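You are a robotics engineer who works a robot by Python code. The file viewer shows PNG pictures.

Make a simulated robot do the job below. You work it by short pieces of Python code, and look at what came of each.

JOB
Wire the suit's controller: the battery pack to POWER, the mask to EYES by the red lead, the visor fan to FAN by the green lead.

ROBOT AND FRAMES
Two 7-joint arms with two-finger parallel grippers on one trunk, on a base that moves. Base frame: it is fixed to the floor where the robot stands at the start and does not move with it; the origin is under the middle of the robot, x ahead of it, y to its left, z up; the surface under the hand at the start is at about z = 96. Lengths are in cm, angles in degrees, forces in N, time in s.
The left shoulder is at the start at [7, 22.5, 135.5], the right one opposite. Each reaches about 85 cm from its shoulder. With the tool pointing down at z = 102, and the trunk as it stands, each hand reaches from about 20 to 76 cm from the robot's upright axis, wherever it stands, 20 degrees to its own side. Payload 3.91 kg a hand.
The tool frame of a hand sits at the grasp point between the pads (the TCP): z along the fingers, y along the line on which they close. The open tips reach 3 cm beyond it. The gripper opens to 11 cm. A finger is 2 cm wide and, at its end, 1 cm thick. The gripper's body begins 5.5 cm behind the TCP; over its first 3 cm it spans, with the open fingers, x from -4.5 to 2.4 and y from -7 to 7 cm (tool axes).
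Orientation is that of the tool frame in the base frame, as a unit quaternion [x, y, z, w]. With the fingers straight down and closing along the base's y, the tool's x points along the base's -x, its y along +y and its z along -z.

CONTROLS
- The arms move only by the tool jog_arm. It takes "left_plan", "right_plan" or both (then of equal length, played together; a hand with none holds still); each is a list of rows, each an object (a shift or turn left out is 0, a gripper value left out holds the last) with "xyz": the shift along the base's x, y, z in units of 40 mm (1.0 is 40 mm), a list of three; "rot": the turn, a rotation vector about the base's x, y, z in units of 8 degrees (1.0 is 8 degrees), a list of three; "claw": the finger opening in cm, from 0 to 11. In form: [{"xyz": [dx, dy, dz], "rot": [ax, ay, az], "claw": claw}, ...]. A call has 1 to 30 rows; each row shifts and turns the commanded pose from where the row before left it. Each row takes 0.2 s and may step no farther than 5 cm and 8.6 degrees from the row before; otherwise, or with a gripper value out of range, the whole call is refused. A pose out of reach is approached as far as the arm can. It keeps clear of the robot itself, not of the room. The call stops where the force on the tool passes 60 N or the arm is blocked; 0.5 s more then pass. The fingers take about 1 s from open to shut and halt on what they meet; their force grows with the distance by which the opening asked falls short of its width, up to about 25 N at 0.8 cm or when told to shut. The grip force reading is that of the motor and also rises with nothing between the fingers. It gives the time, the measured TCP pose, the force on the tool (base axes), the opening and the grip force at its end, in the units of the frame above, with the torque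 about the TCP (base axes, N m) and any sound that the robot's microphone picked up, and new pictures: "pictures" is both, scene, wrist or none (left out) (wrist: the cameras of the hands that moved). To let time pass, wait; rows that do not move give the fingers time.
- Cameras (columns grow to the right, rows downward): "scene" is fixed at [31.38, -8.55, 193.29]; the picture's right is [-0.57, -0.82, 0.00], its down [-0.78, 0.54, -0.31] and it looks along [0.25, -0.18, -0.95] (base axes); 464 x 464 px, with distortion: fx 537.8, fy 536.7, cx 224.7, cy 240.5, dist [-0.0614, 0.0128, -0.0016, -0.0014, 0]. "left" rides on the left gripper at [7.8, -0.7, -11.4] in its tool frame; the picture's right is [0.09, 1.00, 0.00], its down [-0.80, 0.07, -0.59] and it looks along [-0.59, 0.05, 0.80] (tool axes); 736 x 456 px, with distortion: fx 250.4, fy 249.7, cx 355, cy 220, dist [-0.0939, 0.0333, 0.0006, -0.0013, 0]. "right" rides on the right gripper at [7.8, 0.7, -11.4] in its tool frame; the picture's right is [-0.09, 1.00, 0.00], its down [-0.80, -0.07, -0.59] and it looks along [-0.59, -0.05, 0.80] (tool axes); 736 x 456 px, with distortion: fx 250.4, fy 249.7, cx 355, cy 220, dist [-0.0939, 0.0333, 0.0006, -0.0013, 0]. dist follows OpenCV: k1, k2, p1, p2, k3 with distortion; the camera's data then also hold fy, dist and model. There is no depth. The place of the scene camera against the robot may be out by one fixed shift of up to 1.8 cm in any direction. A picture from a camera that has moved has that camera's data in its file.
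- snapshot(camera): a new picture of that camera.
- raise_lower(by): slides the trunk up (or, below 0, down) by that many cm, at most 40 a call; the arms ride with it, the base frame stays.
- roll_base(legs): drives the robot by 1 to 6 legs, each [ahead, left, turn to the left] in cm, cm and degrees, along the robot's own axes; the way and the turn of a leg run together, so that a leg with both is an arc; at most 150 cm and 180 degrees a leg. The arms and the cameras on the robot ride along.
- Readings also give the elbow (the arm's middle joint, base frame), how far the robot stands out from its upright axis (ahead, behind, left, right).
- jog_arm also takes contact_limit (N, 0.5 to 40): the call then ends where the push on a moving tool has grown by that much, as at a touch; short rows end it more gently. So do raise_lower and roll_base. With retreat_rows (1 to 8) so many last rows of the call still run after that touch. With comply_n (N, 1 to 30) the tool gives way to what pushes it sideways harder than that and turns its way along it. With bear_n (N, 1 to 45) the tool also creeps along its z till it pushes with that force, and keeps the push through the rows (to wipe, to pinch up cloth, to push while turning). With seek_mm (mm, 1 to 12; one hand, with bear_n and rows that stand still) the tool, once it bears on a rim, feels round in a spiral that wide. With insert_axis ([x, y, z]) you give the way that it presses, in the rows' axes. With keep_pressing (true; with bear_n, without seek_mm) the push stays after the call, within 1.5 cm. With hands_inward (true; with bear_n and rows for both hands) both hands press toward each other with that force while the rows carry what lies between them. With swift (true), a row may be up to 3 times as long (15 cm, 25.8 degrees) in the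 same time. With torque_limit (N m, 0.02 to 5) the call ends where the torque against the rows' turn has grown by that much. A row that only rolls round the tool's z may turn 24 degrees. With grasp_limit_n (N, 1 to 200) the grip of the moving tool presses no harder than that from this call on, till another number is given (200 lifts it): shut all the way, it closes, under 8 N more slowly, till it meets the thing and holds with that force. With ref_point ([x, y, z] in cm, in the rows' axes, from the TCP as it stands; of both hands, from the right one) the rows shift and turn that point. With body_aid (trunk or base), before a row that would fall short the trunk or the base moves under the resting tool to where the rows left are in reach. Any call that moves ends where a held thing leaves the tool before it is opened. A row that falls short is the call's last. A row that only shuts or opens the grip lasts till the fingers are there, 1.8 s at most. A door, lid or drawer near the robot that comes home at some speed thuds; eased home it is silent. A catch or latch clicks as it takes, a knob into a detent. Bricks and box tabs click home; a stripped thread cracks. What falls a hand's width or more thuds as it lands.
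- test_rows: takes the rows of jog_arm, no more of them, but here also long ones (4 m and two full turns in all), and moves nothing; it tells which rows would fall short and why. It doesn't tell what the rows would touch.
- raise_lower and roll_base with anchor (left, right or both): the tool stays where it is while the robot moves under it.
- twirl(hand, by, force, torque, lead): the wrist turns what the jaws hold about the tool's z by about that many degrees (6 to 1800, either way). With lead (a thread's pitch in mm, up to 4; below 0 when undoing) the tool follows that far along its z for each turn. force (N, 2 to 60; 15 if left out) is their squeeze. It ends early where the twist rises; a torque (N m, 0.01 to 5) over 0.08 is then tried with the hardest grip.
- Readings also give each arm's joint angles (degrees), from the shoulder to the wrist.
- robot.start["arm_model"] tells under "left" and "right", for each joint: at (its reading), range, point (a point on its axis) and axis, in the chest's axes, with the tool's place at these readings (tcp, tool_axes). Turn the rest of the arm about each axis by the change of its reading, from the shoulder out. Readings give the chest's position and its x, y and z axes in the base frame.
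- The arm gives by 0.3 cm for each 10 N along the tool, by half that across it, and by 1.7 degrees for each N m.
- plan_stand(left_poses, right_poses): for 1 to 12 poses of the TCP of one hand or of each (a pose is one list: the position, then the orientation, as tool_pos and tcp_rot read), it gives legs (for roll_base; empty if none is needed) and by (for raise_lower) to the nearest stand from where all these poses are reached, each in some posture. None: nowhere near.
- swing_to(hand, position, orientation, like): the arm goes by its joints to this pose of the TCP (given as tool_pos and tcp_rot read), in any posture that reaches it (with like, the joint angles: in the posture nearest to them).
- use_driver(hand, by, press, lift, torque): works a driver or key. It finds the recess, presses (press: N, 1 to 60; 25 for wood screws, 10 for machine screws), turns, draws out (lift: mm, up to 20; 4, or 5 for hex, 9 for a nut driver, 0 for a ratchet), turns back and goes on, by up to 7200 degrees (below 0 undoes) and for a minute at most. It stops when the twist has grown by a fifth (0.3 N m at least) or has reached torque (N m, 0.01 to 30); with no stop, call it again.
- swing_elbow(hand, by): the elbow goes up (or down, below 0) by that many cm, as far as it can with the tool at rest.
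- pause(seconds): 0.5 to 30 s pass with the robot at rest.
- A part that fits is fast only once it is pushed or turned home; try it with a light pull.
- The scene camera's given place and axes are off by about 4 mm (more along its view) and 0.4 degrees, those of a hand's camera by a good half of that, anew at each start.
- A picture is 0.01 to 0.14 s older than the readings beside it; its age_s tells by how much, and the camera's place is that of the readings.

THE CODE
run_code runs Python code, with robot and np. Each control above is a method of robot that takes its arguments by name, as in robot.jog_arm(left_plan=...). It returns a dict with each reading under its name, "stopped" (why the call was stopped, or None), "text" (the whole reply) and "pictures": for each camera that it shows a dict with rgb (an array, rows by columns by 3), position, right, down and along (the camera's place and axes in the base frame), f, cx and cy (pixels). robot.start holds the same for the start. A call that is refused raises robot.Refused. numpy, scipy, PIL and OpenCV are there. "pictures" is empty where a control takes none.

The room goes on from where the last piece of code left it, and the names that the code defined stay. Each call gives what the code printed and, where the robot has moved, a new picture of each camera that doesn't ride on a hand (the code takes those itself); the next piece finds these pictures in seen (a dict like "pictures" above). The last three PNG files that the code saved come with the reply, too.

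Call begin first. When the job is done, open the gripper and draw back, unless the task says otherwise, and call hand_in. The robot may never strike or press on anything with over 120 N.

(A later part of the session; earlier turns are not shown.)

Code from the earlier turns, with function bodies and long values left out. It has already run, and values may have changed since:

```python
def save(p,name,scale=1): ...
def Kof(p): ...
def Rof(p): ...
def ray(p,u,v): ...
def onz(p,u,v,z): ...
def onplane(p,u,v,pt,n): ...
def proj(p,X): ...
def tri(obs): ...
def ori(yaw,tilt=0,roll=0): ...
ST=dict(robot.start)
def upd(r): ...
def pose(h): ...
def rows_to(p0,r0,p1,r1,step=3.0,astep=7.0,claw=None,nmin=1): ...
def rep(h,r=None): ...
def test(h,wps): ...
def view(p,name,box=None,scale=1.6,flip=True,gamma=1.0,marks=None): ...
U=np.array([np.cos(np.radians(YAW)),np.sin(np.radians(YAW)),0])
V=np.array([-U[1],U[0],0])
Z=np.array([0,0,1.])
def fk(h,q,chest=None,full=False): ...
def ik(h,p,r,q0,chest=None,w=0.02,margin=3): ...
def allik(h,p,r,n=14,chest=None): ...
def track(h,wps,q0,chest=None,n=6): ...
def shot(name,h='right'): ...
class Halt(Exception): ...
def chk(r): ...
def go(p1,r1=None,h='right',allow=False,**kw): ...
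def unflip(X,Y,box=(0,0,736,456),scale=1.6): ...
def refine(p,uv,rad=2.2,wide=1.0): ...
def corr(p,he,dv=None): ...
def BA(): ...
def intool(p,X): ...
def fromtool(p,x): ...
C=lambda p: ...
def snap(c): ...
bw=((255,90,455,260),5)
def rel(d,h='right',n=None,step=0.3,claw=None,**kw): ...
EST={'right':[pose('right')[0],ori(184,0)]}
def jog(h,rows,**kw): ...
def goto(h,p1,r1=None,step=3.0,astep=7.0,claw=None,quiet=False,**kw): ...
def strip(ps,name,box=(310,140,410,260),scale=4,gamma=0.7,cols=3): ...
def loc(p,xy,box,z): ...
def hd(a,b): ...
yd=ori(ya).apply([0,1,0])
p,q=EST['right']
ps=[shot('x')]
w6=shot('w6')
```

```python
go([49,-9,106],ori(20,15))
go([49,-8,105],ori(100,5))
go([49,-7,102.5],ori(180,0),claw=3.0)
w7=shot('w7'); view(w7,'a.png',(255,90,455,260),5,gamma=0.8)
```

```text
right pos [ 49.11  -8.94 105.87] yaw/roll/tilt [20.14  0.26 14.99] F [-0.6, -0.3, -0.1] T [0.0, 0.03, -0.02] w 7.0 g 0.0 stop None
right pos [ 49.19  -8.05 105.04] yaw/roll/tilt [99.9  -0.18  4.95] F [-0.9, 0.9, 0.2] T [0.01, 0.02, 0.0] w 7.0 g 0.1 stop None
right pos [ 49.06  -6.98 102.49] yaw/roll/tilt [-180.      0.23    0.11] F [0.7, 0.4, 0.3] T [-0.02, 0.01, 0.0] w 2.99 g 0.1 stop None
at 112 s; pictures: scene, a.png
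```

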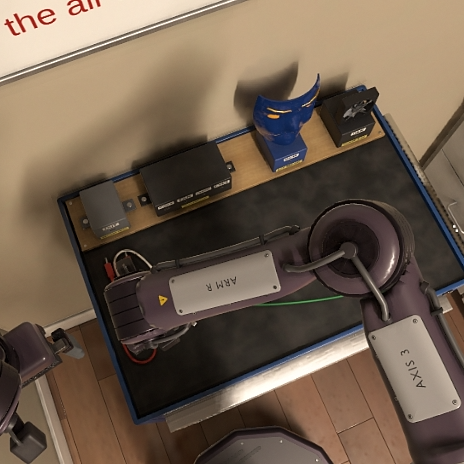

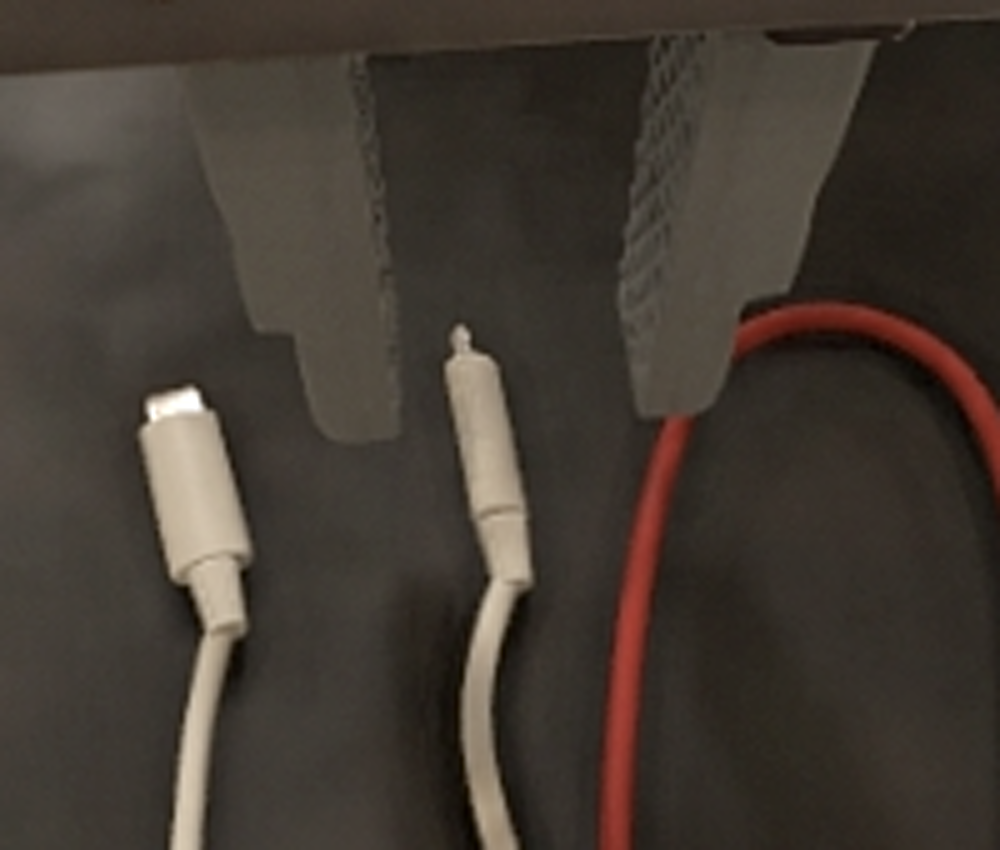

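```python
Af=loc(w7,(470,355),bw,97.1);Ab=loc(w7,(501,511),bw,97.1)
print(Af,Ab,hd(Af,Ab),loc(w7,(640,560),bw,96.15))
Ac=(Af+Ab)/2; ya=hd(Af,Ab)%360
go([Ac[0],Ac[1],101.0],ori(ya),claw=1.6); jog('right',[{'claw':1.6}])
go([Ac[0],Ac[1],99.2],step=0.3,contact_limit=4)
jog('right',[{'claw':0}],grasp_limit_n=15); rep('right')
ps=[shot('x')]
jog('right',rel(Z*6,step=0.8)); rep('right')
w8=shot('w8'); view(w8,'a.png',gamma=0.8)
l2=snap('left'); view(l2,'b.png',(130,40,370,240),4.5,flip=False,gamma=0.8)
```

```text
[47.63 -7.42 97.1 ] [50.22 -7.17 97.1 ] -174.48656215761898 [50.78 -5.16 96.15]
right pos [ 48.9   -7.39 101.02] yaw/roll/tilt [-174.5    -0.01    0.11] F [0.3, 0.0, -0.1] T [0.0, 0.01, 0.01] w 1.59 g 0.1 stop None
right pos [48.86 -7.24 99.15] yaw/roll/tilt [-174.5    -0.01    0.11] F [0.4, -0.3, -0.3] T [-0.01, 0.0, -0.01] w 1.59 g 0.1 stop None
right pos [49.05 -7.33 99.15] yaw/roll/tilt [-174.61   -0.13    0.34] F [0.1, 0.3, 1.1] T [0.02, -0.01, 0.0] w 0.72 g 20.8 stop None
right pos [ 48.94  -7.34 105.15] yaw/roll/tilt [-174.61   -0.13    0.34] F [-0.6, -0.8, -0.8] T [0.04, -0.02, -0.01] w 0.72 g 20.9 stop None
at 119 s; pictures: scene, a.png, b.png
```

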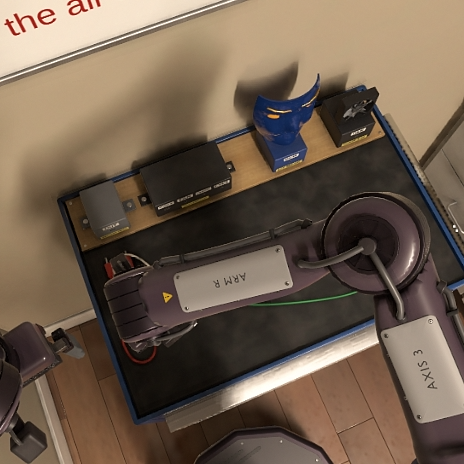

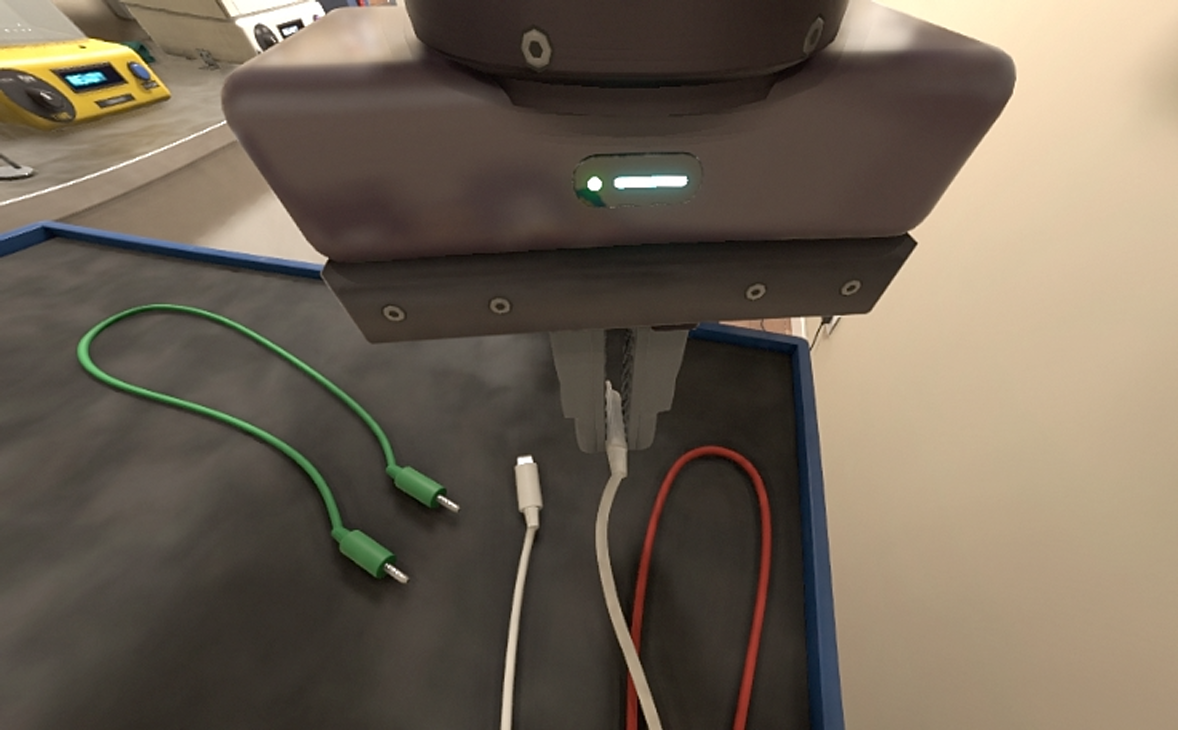

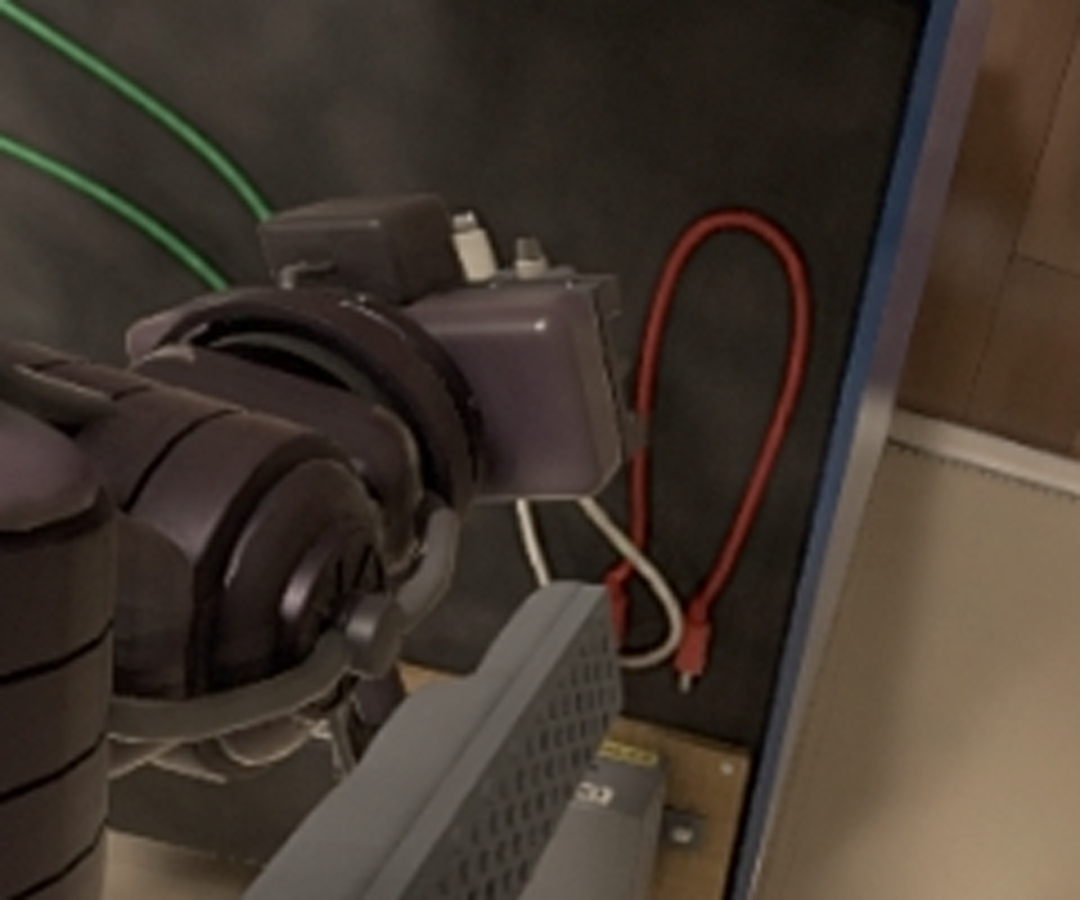

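```python
go([50,-10,112],ori(180),step=1.2)
w9=shot('w9'); view(w9,'a.png',gamma=0.8)
go([52,-11,112],ori(135),step=1.2,astep=4)
w10=shot('w10'); view(w10,'b.png',gamma=0.8)
l2=snap('left'); view(l2,'c.png',(100,20,370,240),4,flip=False,gamma=0.8)
```

```text
right pos [ 49.9   -9.98 111.83] yaw/roll/tilt [-179.89   -0.11   -0.  ] F [-0.3, 0.2, -0.7] T [-0.01, -0.01, -0.03] w 0.72 g 20.2 stop None
right pos [ 52.01 -10.91 112.  ] yaw/roll/tilt [135.33   0.36  -0.02] F [0.3, -0.7, -0.3] T [0.0, -0.02, -0.01] w 0.72 g 20.4 stop None
at 124 s; pictures: scene, a.png, b.png, c.png
```

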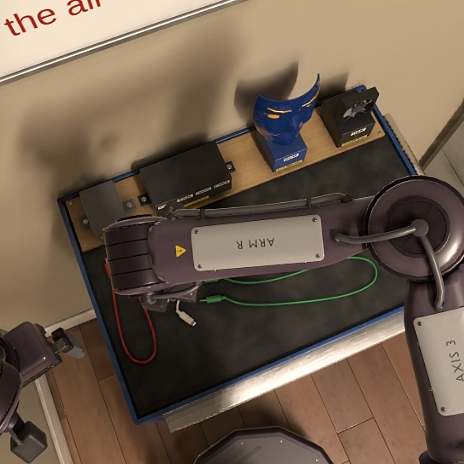

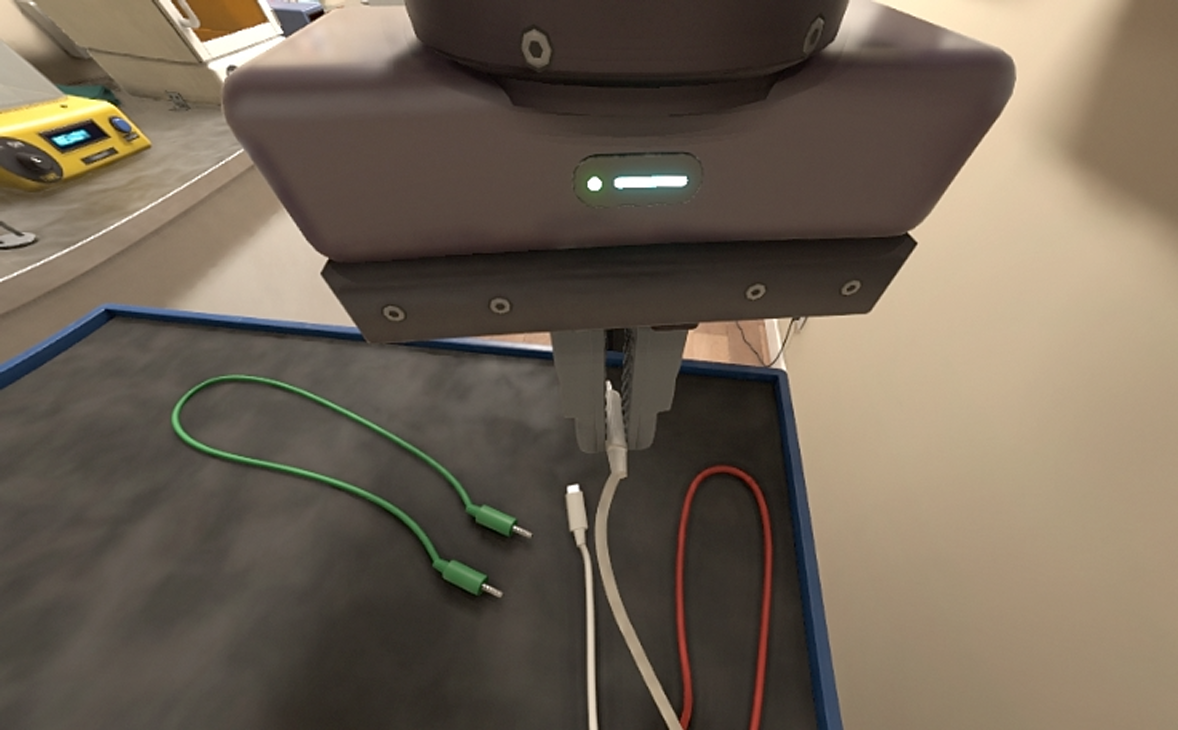

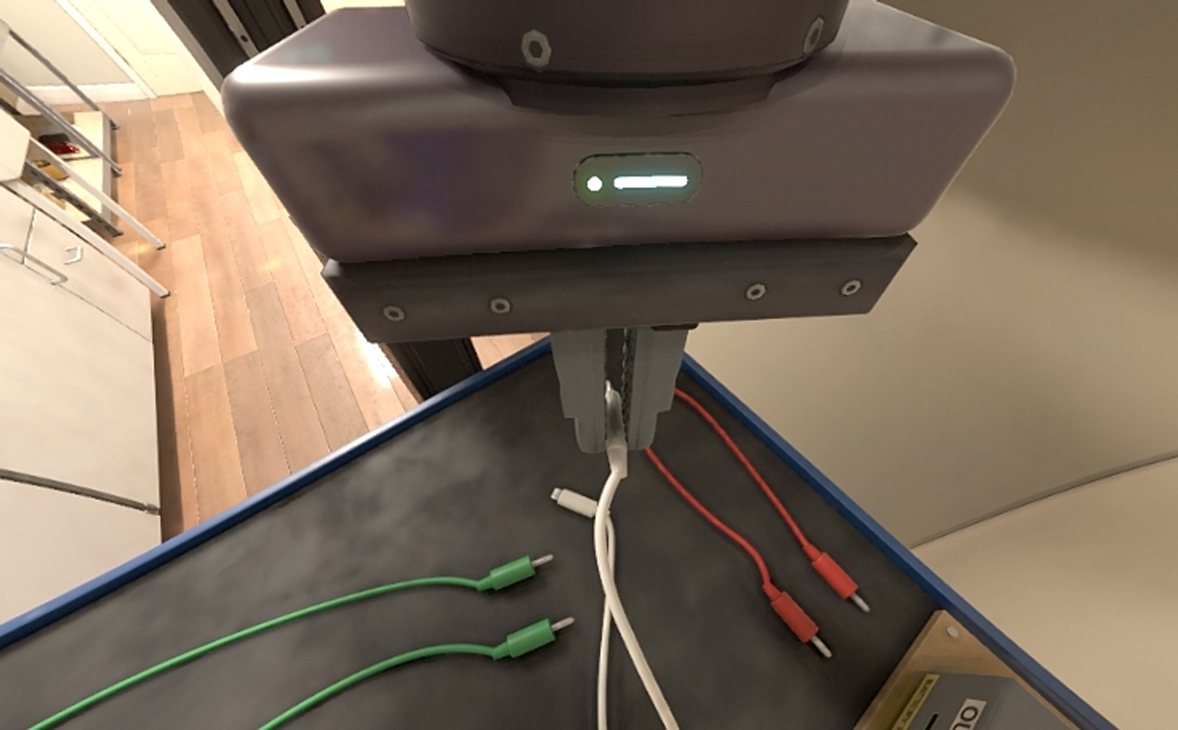

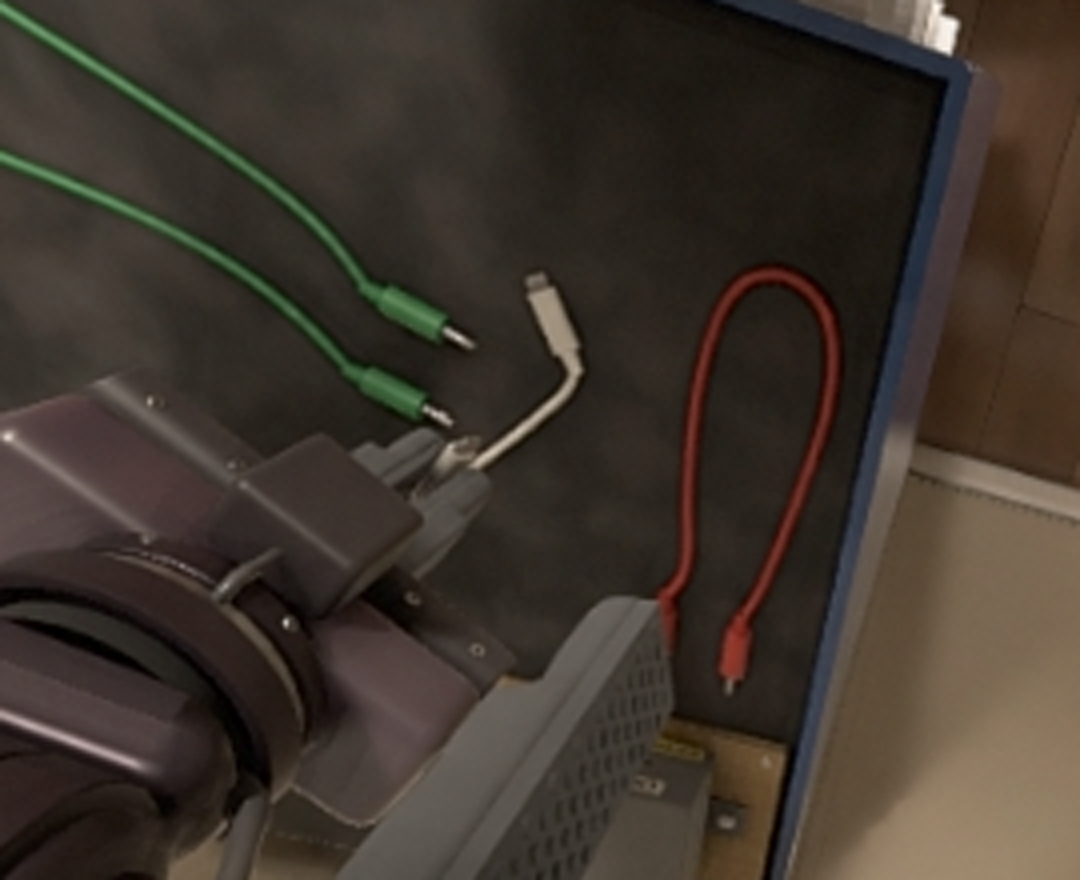

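```python
go([54,-13,113],ori(90),step=1.2,astep=4)
w11=shot('w11'); view(w11,'a.png',gamma=0.8)
test('right',[([56,-14,115],ori(45,5)),([58,-15,116],ori(-12,10))])
go([56,-14,115],ori(45,5),step=1.2,astep=4)
w12=shot('w12'); view(w12,'b.png',gamma=0.8)
l2=snap('left'); view(l2,'c.png',(100,20,370,240),4,flip=False,gamma=0.8)
```

```text
right pos [ 54.14 -12.98 113.  ] yaw/roll/tilt [89.84  0.08 -0.24] F [-0.5, 0.4, 0.3] T [-0.01, 0.0, 0.02] w 0.72 g 20.4 stop None
every row is in reach
  chest [0.72, 0.05, 139.15] [28.66, 31.63, 157.98]
right pos [ 56.13 -13.99 114.97] yaw/roll/tilt [44.96 -0.08  4.68] F [-0.2, 0.1, 0.5] T [-0.02, -0.01, 0.03] w 0.72 g 20.7 stop None
at 130 s; pictures: scene, a.png, b.png, c.png
```

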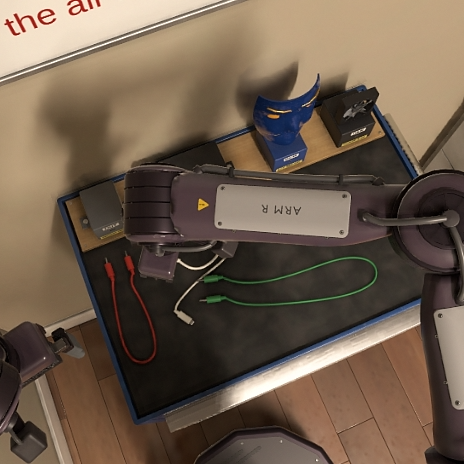

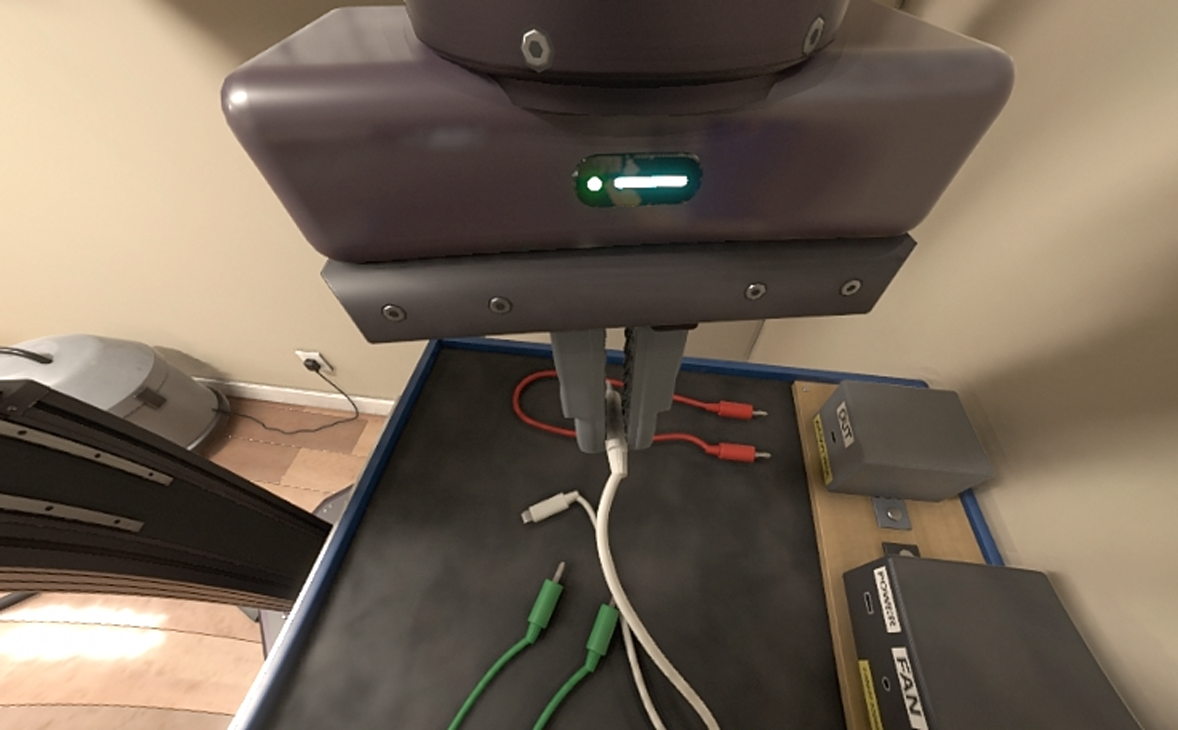

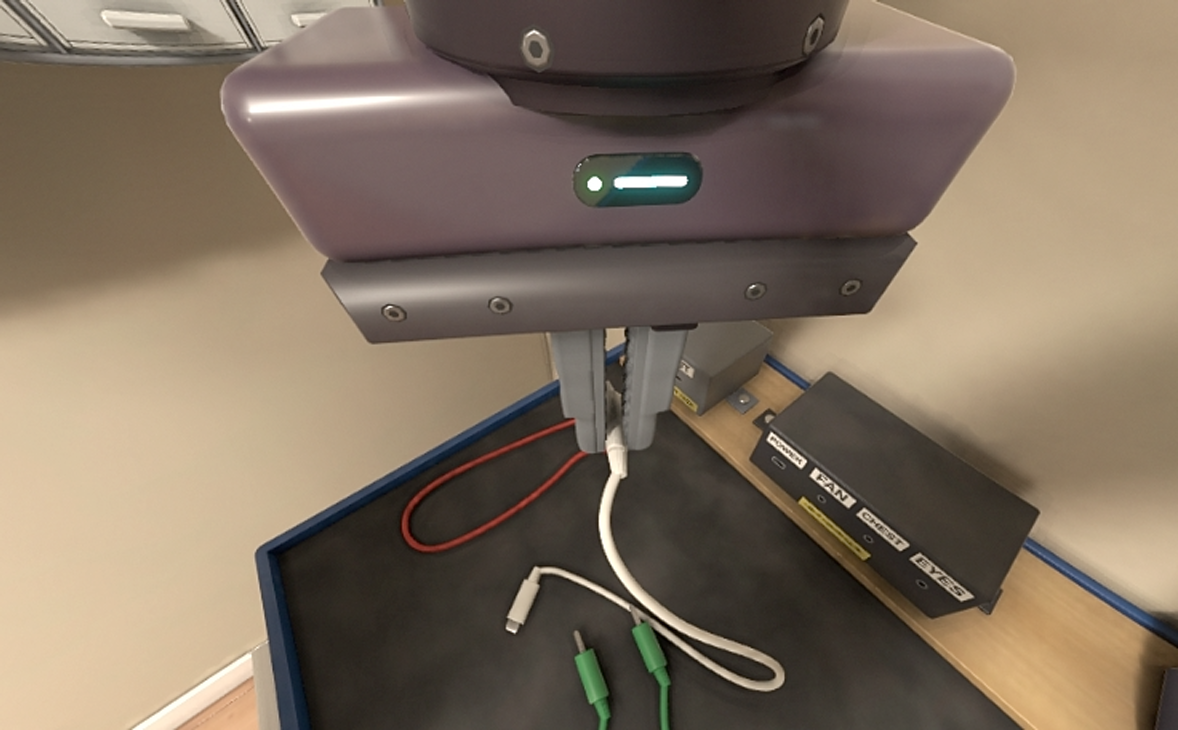

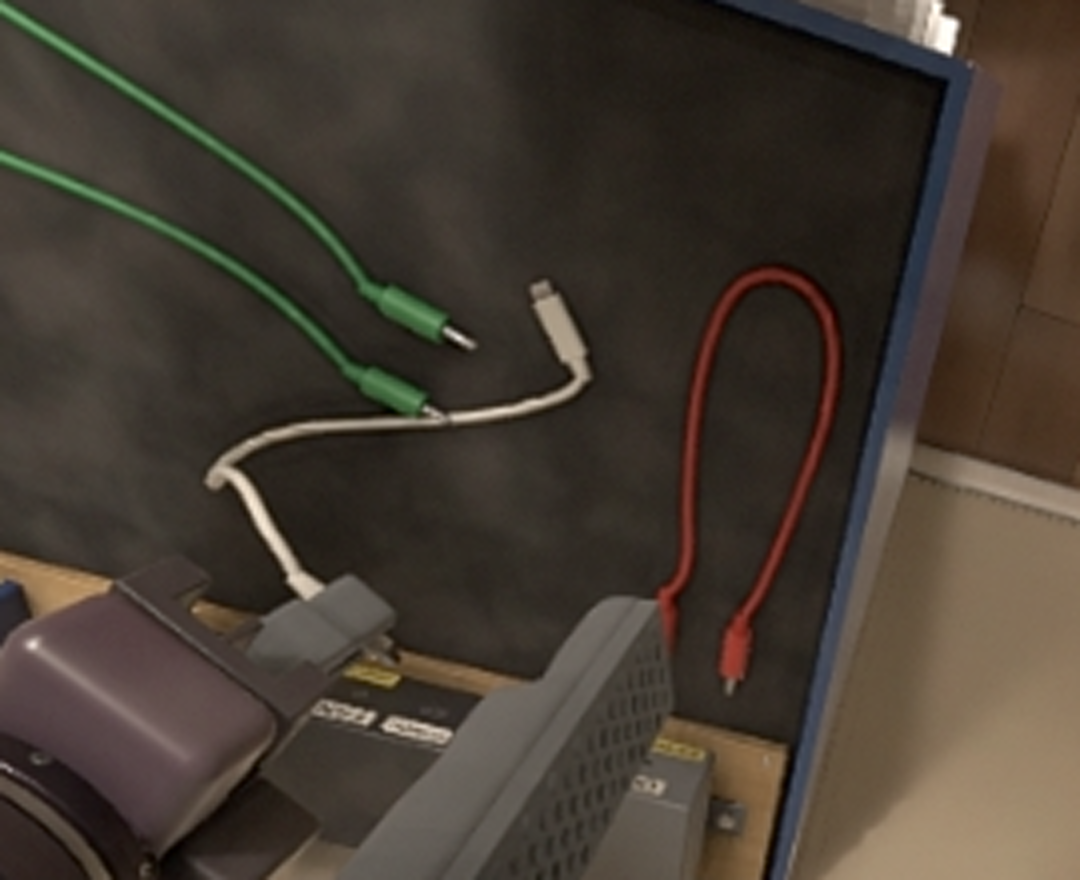

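```python
test('right',[([52,-15,123],ori(45,15)),([52,-14,123],ori(0,20))])
go([52,-15,123],ori(45,15),step=1.2,astep=4)
w13=shot('w13'); view(w13,'a.png',gamma=0.8); print(ST['right_joint angles'])
l2=snap('left'); view(l2,'c.png',(100,20,370,240),4,flip=False,gamma=0.8)
```

```text
every row is in reach
right pos [ 52.06 -15.12 123.04] yaw/roll/tilt [45.05 -0.08 14.89] F [0.2, 0.1, 0.5] T [0.0, -0.03, 0.0] w 0.72 g 20.3 stop None
[118.5, 43.0, -109.0, 104.0, -71.0, 15.8, 107.9]
at 133 s; pictures: scene, a.png, c.png
```

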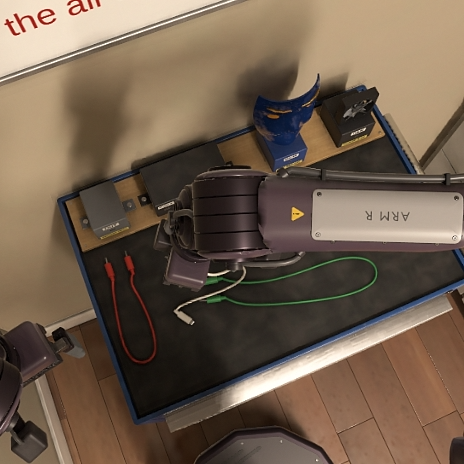

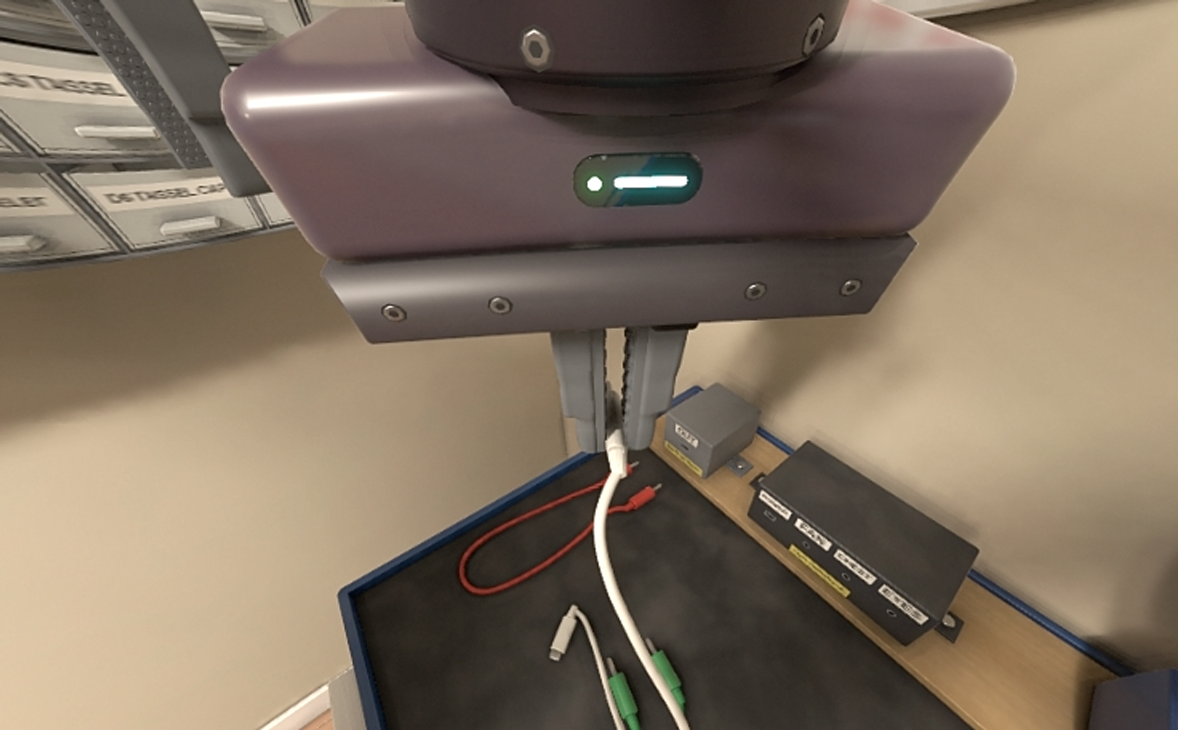

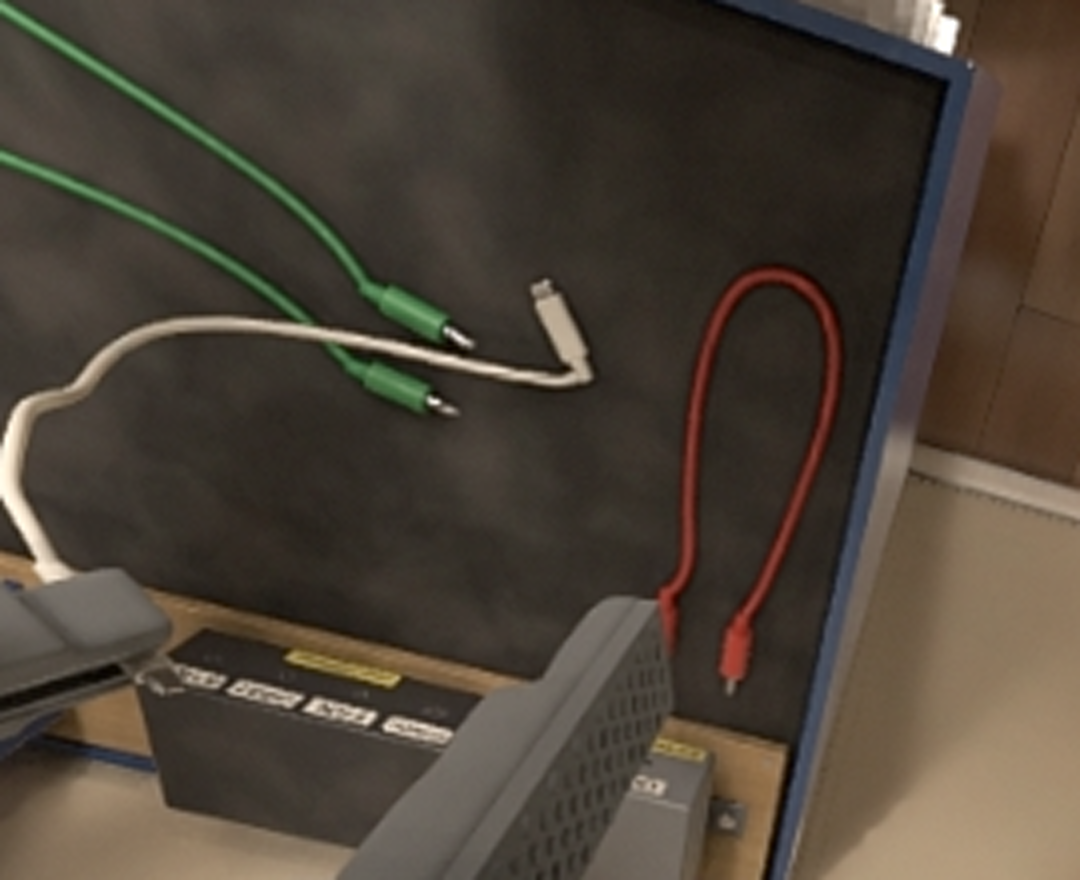

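```python
def uvz(u,v,z): return U*u+V*v+Z*z
test('right',[([52,-13,122],ori(-8,20)),(uvz(56,0,112),ori(-12,15))])
go([52,-13,122],ori(-8,20),step=1.2,astep=4); print(ST['right_joint angles'])
l2=snap('left'); view(l2,'a.png',(100,0,370,240),4,flip=False,gamma=0.8)
go(uvz(56,0,112),ori(-12,15),step=1.0,astep=4); print(ST['right_joint angles'])
w13=shot('w13'); view(w13,'b.png',gamma=0.8)
l2=snap('left'); view(l2,'c.png',(100,0,370,240),4,flip=False,gamma=0.8)
```

```text
every row is in reach
right pos [ 51.95 -13.09 122.06] yaw/roll/tilt [-8.08 -0.21 20.  ] F [-0.8, 0.0, -0.5] T [0.02, 0.0, -0.01] w 0.72 g 20.5 stop None
[121.9, 31.9, -113.1, 108.1, -73.9, 3.7, 172.2]
right pos [ 54.73 -11.66 112.04] yaw/roll/tilt [-12.05  -0.06  14.8 ] F [0.0, -0.1, -0.4] T [0.02, 0.02, -0.01] w 0.72 g 20.0 stop None
[108.7, 24.6, -117.4, 95.3, -67.0, 0.2, 171.7]
at 141 s; pictures: scene, a.png, b.png, c.png
```

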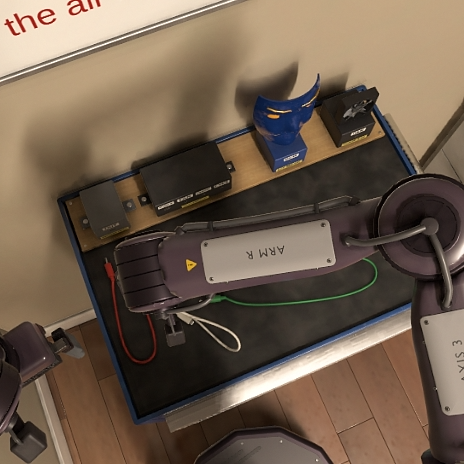

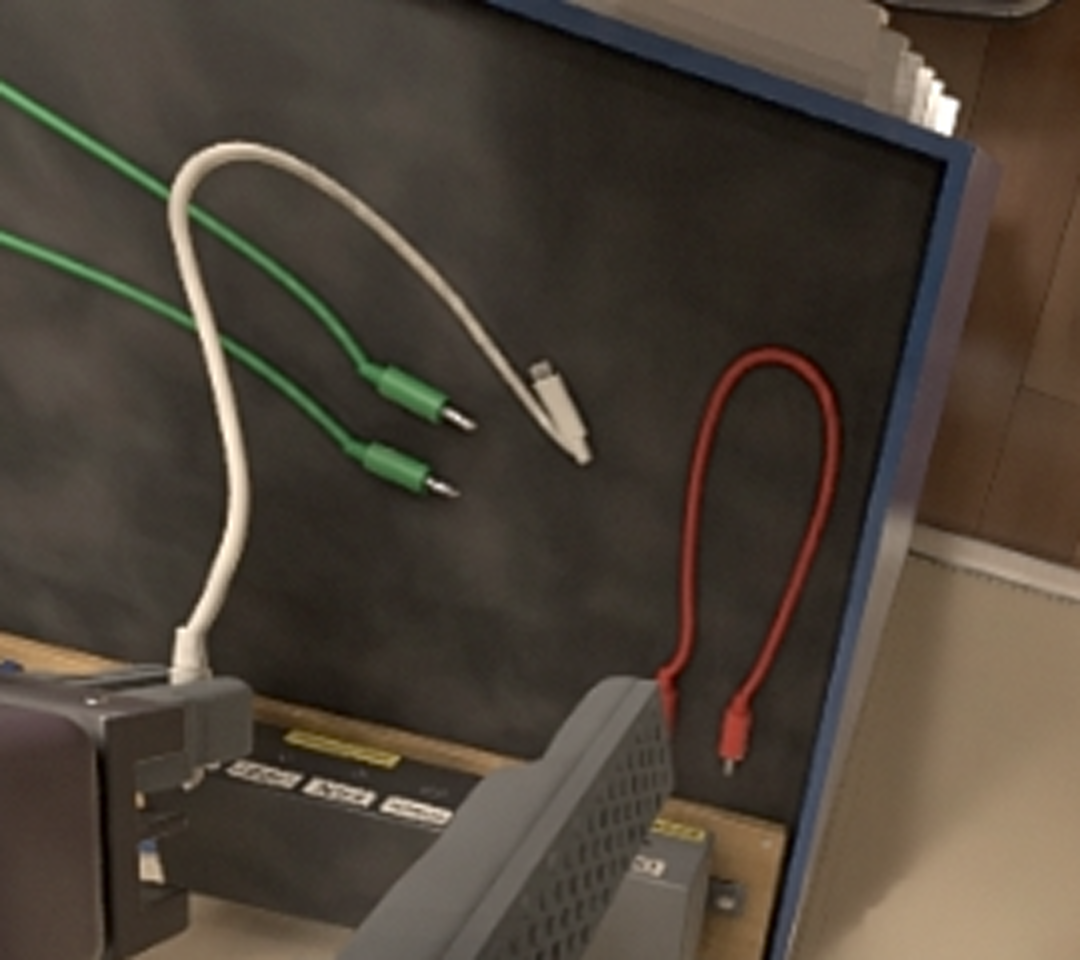

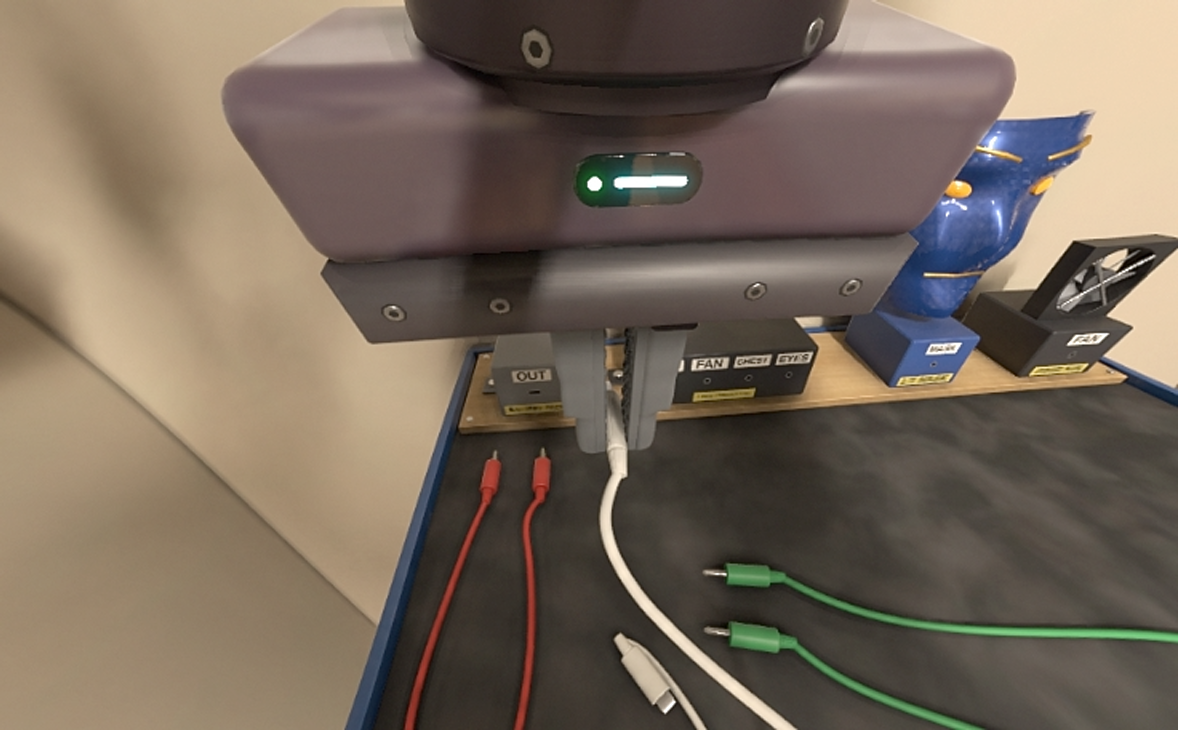

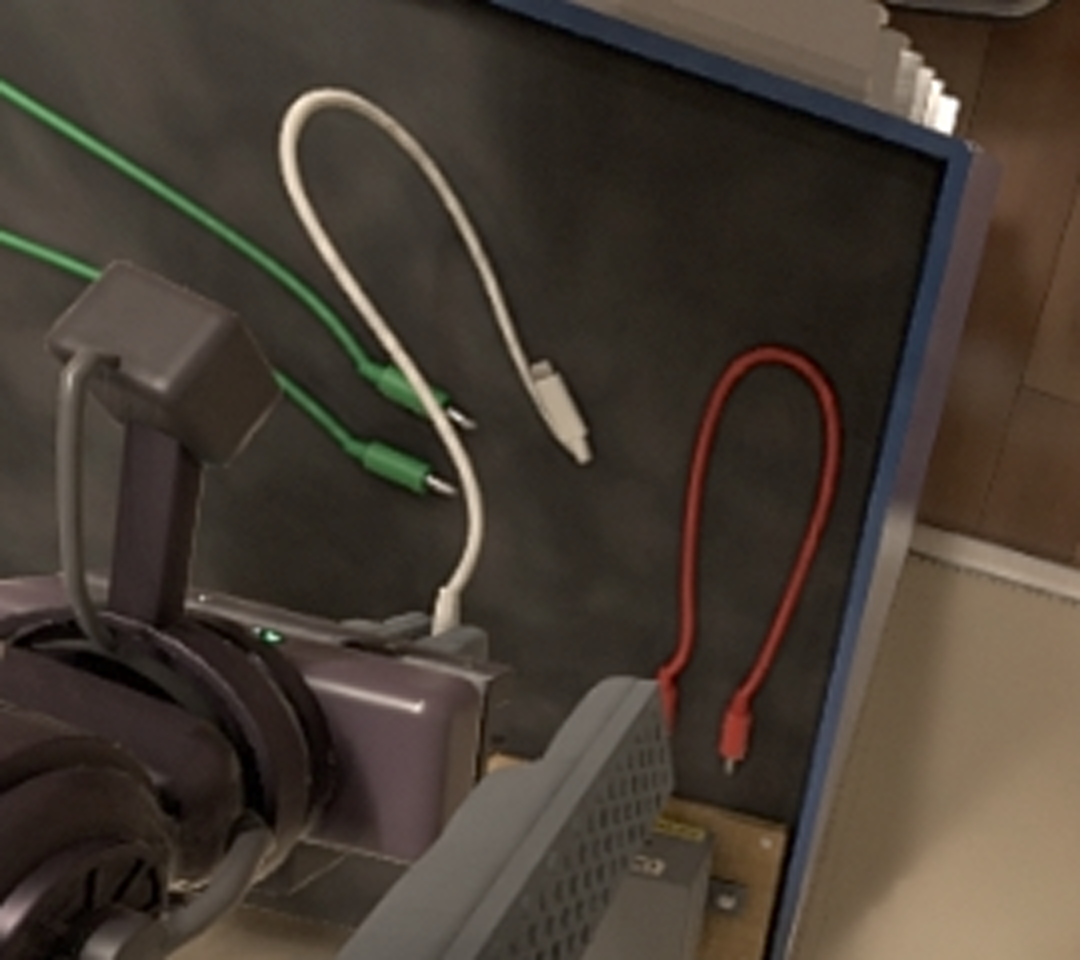

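```python
go(uvz(64,-2.5,103),ori(-12,5),step=0.8,astep=3); print(ST['right_joint angles'])
w14=shot('w14'); view(w14,'b.png',gamma=0.8)
l2=snap('left'); view(l2,'c.png',(130,10,350,220),5,flip=False,gamma=0.8)
```

```text
chest [0.67, -0.03, 140.06] [28.86, 31.63, 158.58]
right pos [ 62.15 -15.68 103.21] yaw/roll/tilt [-11.82   0.27   4.81] F [0.5, 0.1, 0.7] T [0.0, 0.08, 0.0] w 0.72 g 20.2 stop None
[90.9, 17.0, -116.0, 58.3, -65.0, 9.8, 146.4]
at 147 s; pictures: scene, b.png, c.png
```

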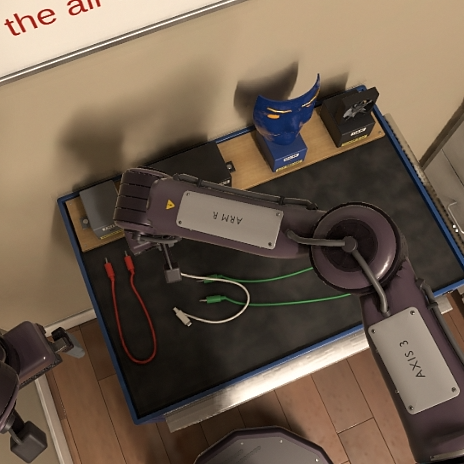

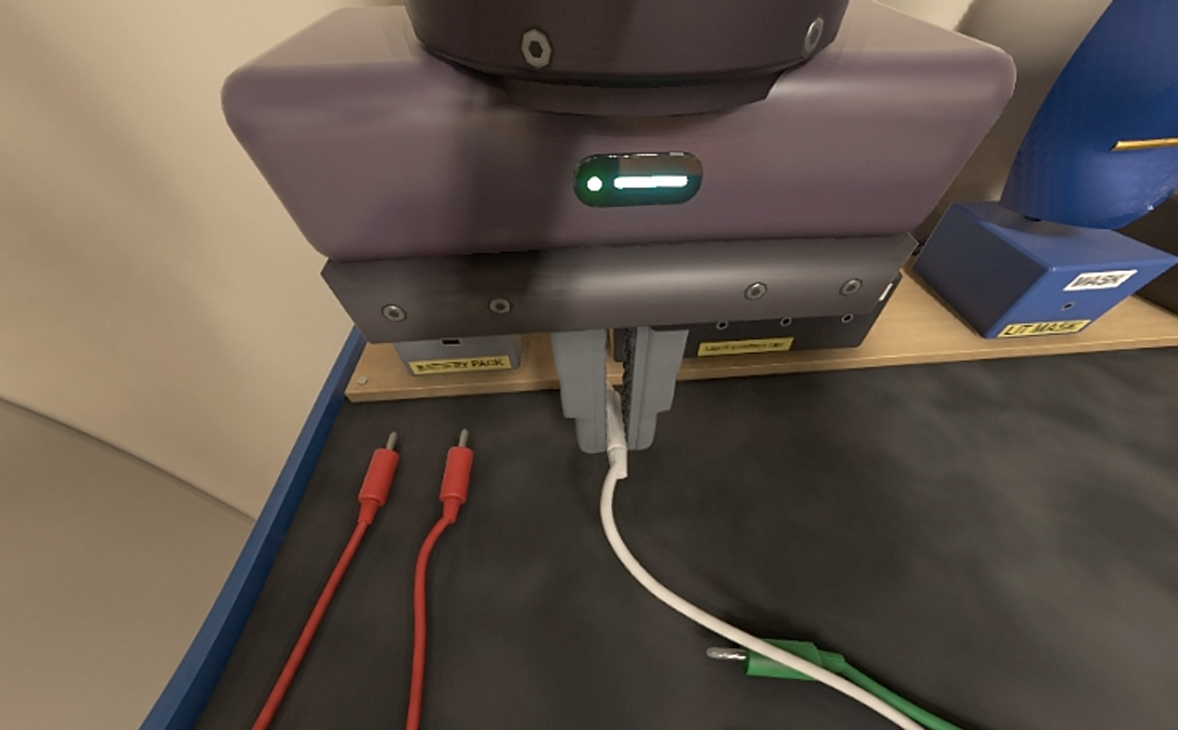

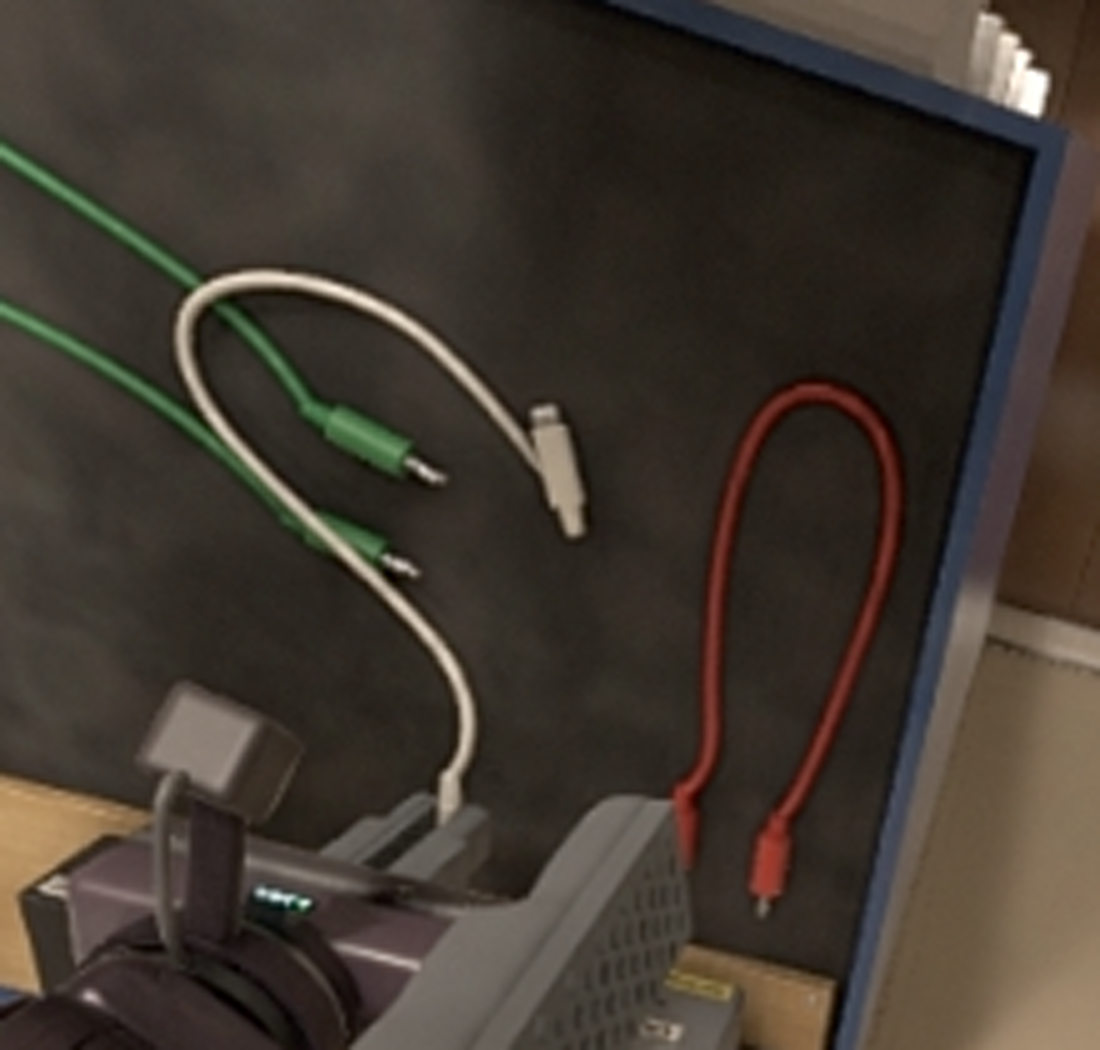

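```python
go(uvz(64,-10,104),ori(15,3),step=0.8,astep=3)
go(uvz(64,-13,101.5),ori(25,0),step=0.8,astep=3); print(ST['right_joint angles'])
w14=shot('w14'); view(w14,'b.png',gamma=0.8)
l2=snap('left'); view(l2,'c.png',(110,10,350,220),4.5,flip=False,gamma=0.8)
```

```text
chest [0.65, -0.1, 139.25] [28.92, 31.68, 158.08]
right pos [ 60.57 -23.06 103.96] yaw/roll/tilt [15.07  0.32  2.82] F [-0.6, 0.3, -0.6] T [0.0, -0.02, -0.02] w 0.71 g 20.7 stop None
  chest [0.64, -0.11, 139.25] [28.92, 31.68, 158.08]
right pos [ 59.91 -26.19 101.45] yaw/roll/tilt [25.07 -0.21  0.42] F [0.0, -0.1, 0.3] T [0.0, 0.04, 0.02] w 0.71 g 20.5 stop None
[94.6, 27.9, -125.5, 63.2, -60.7, 17.6, 103.8]
at 151 s; pictures: scene, b.png, c.png
```

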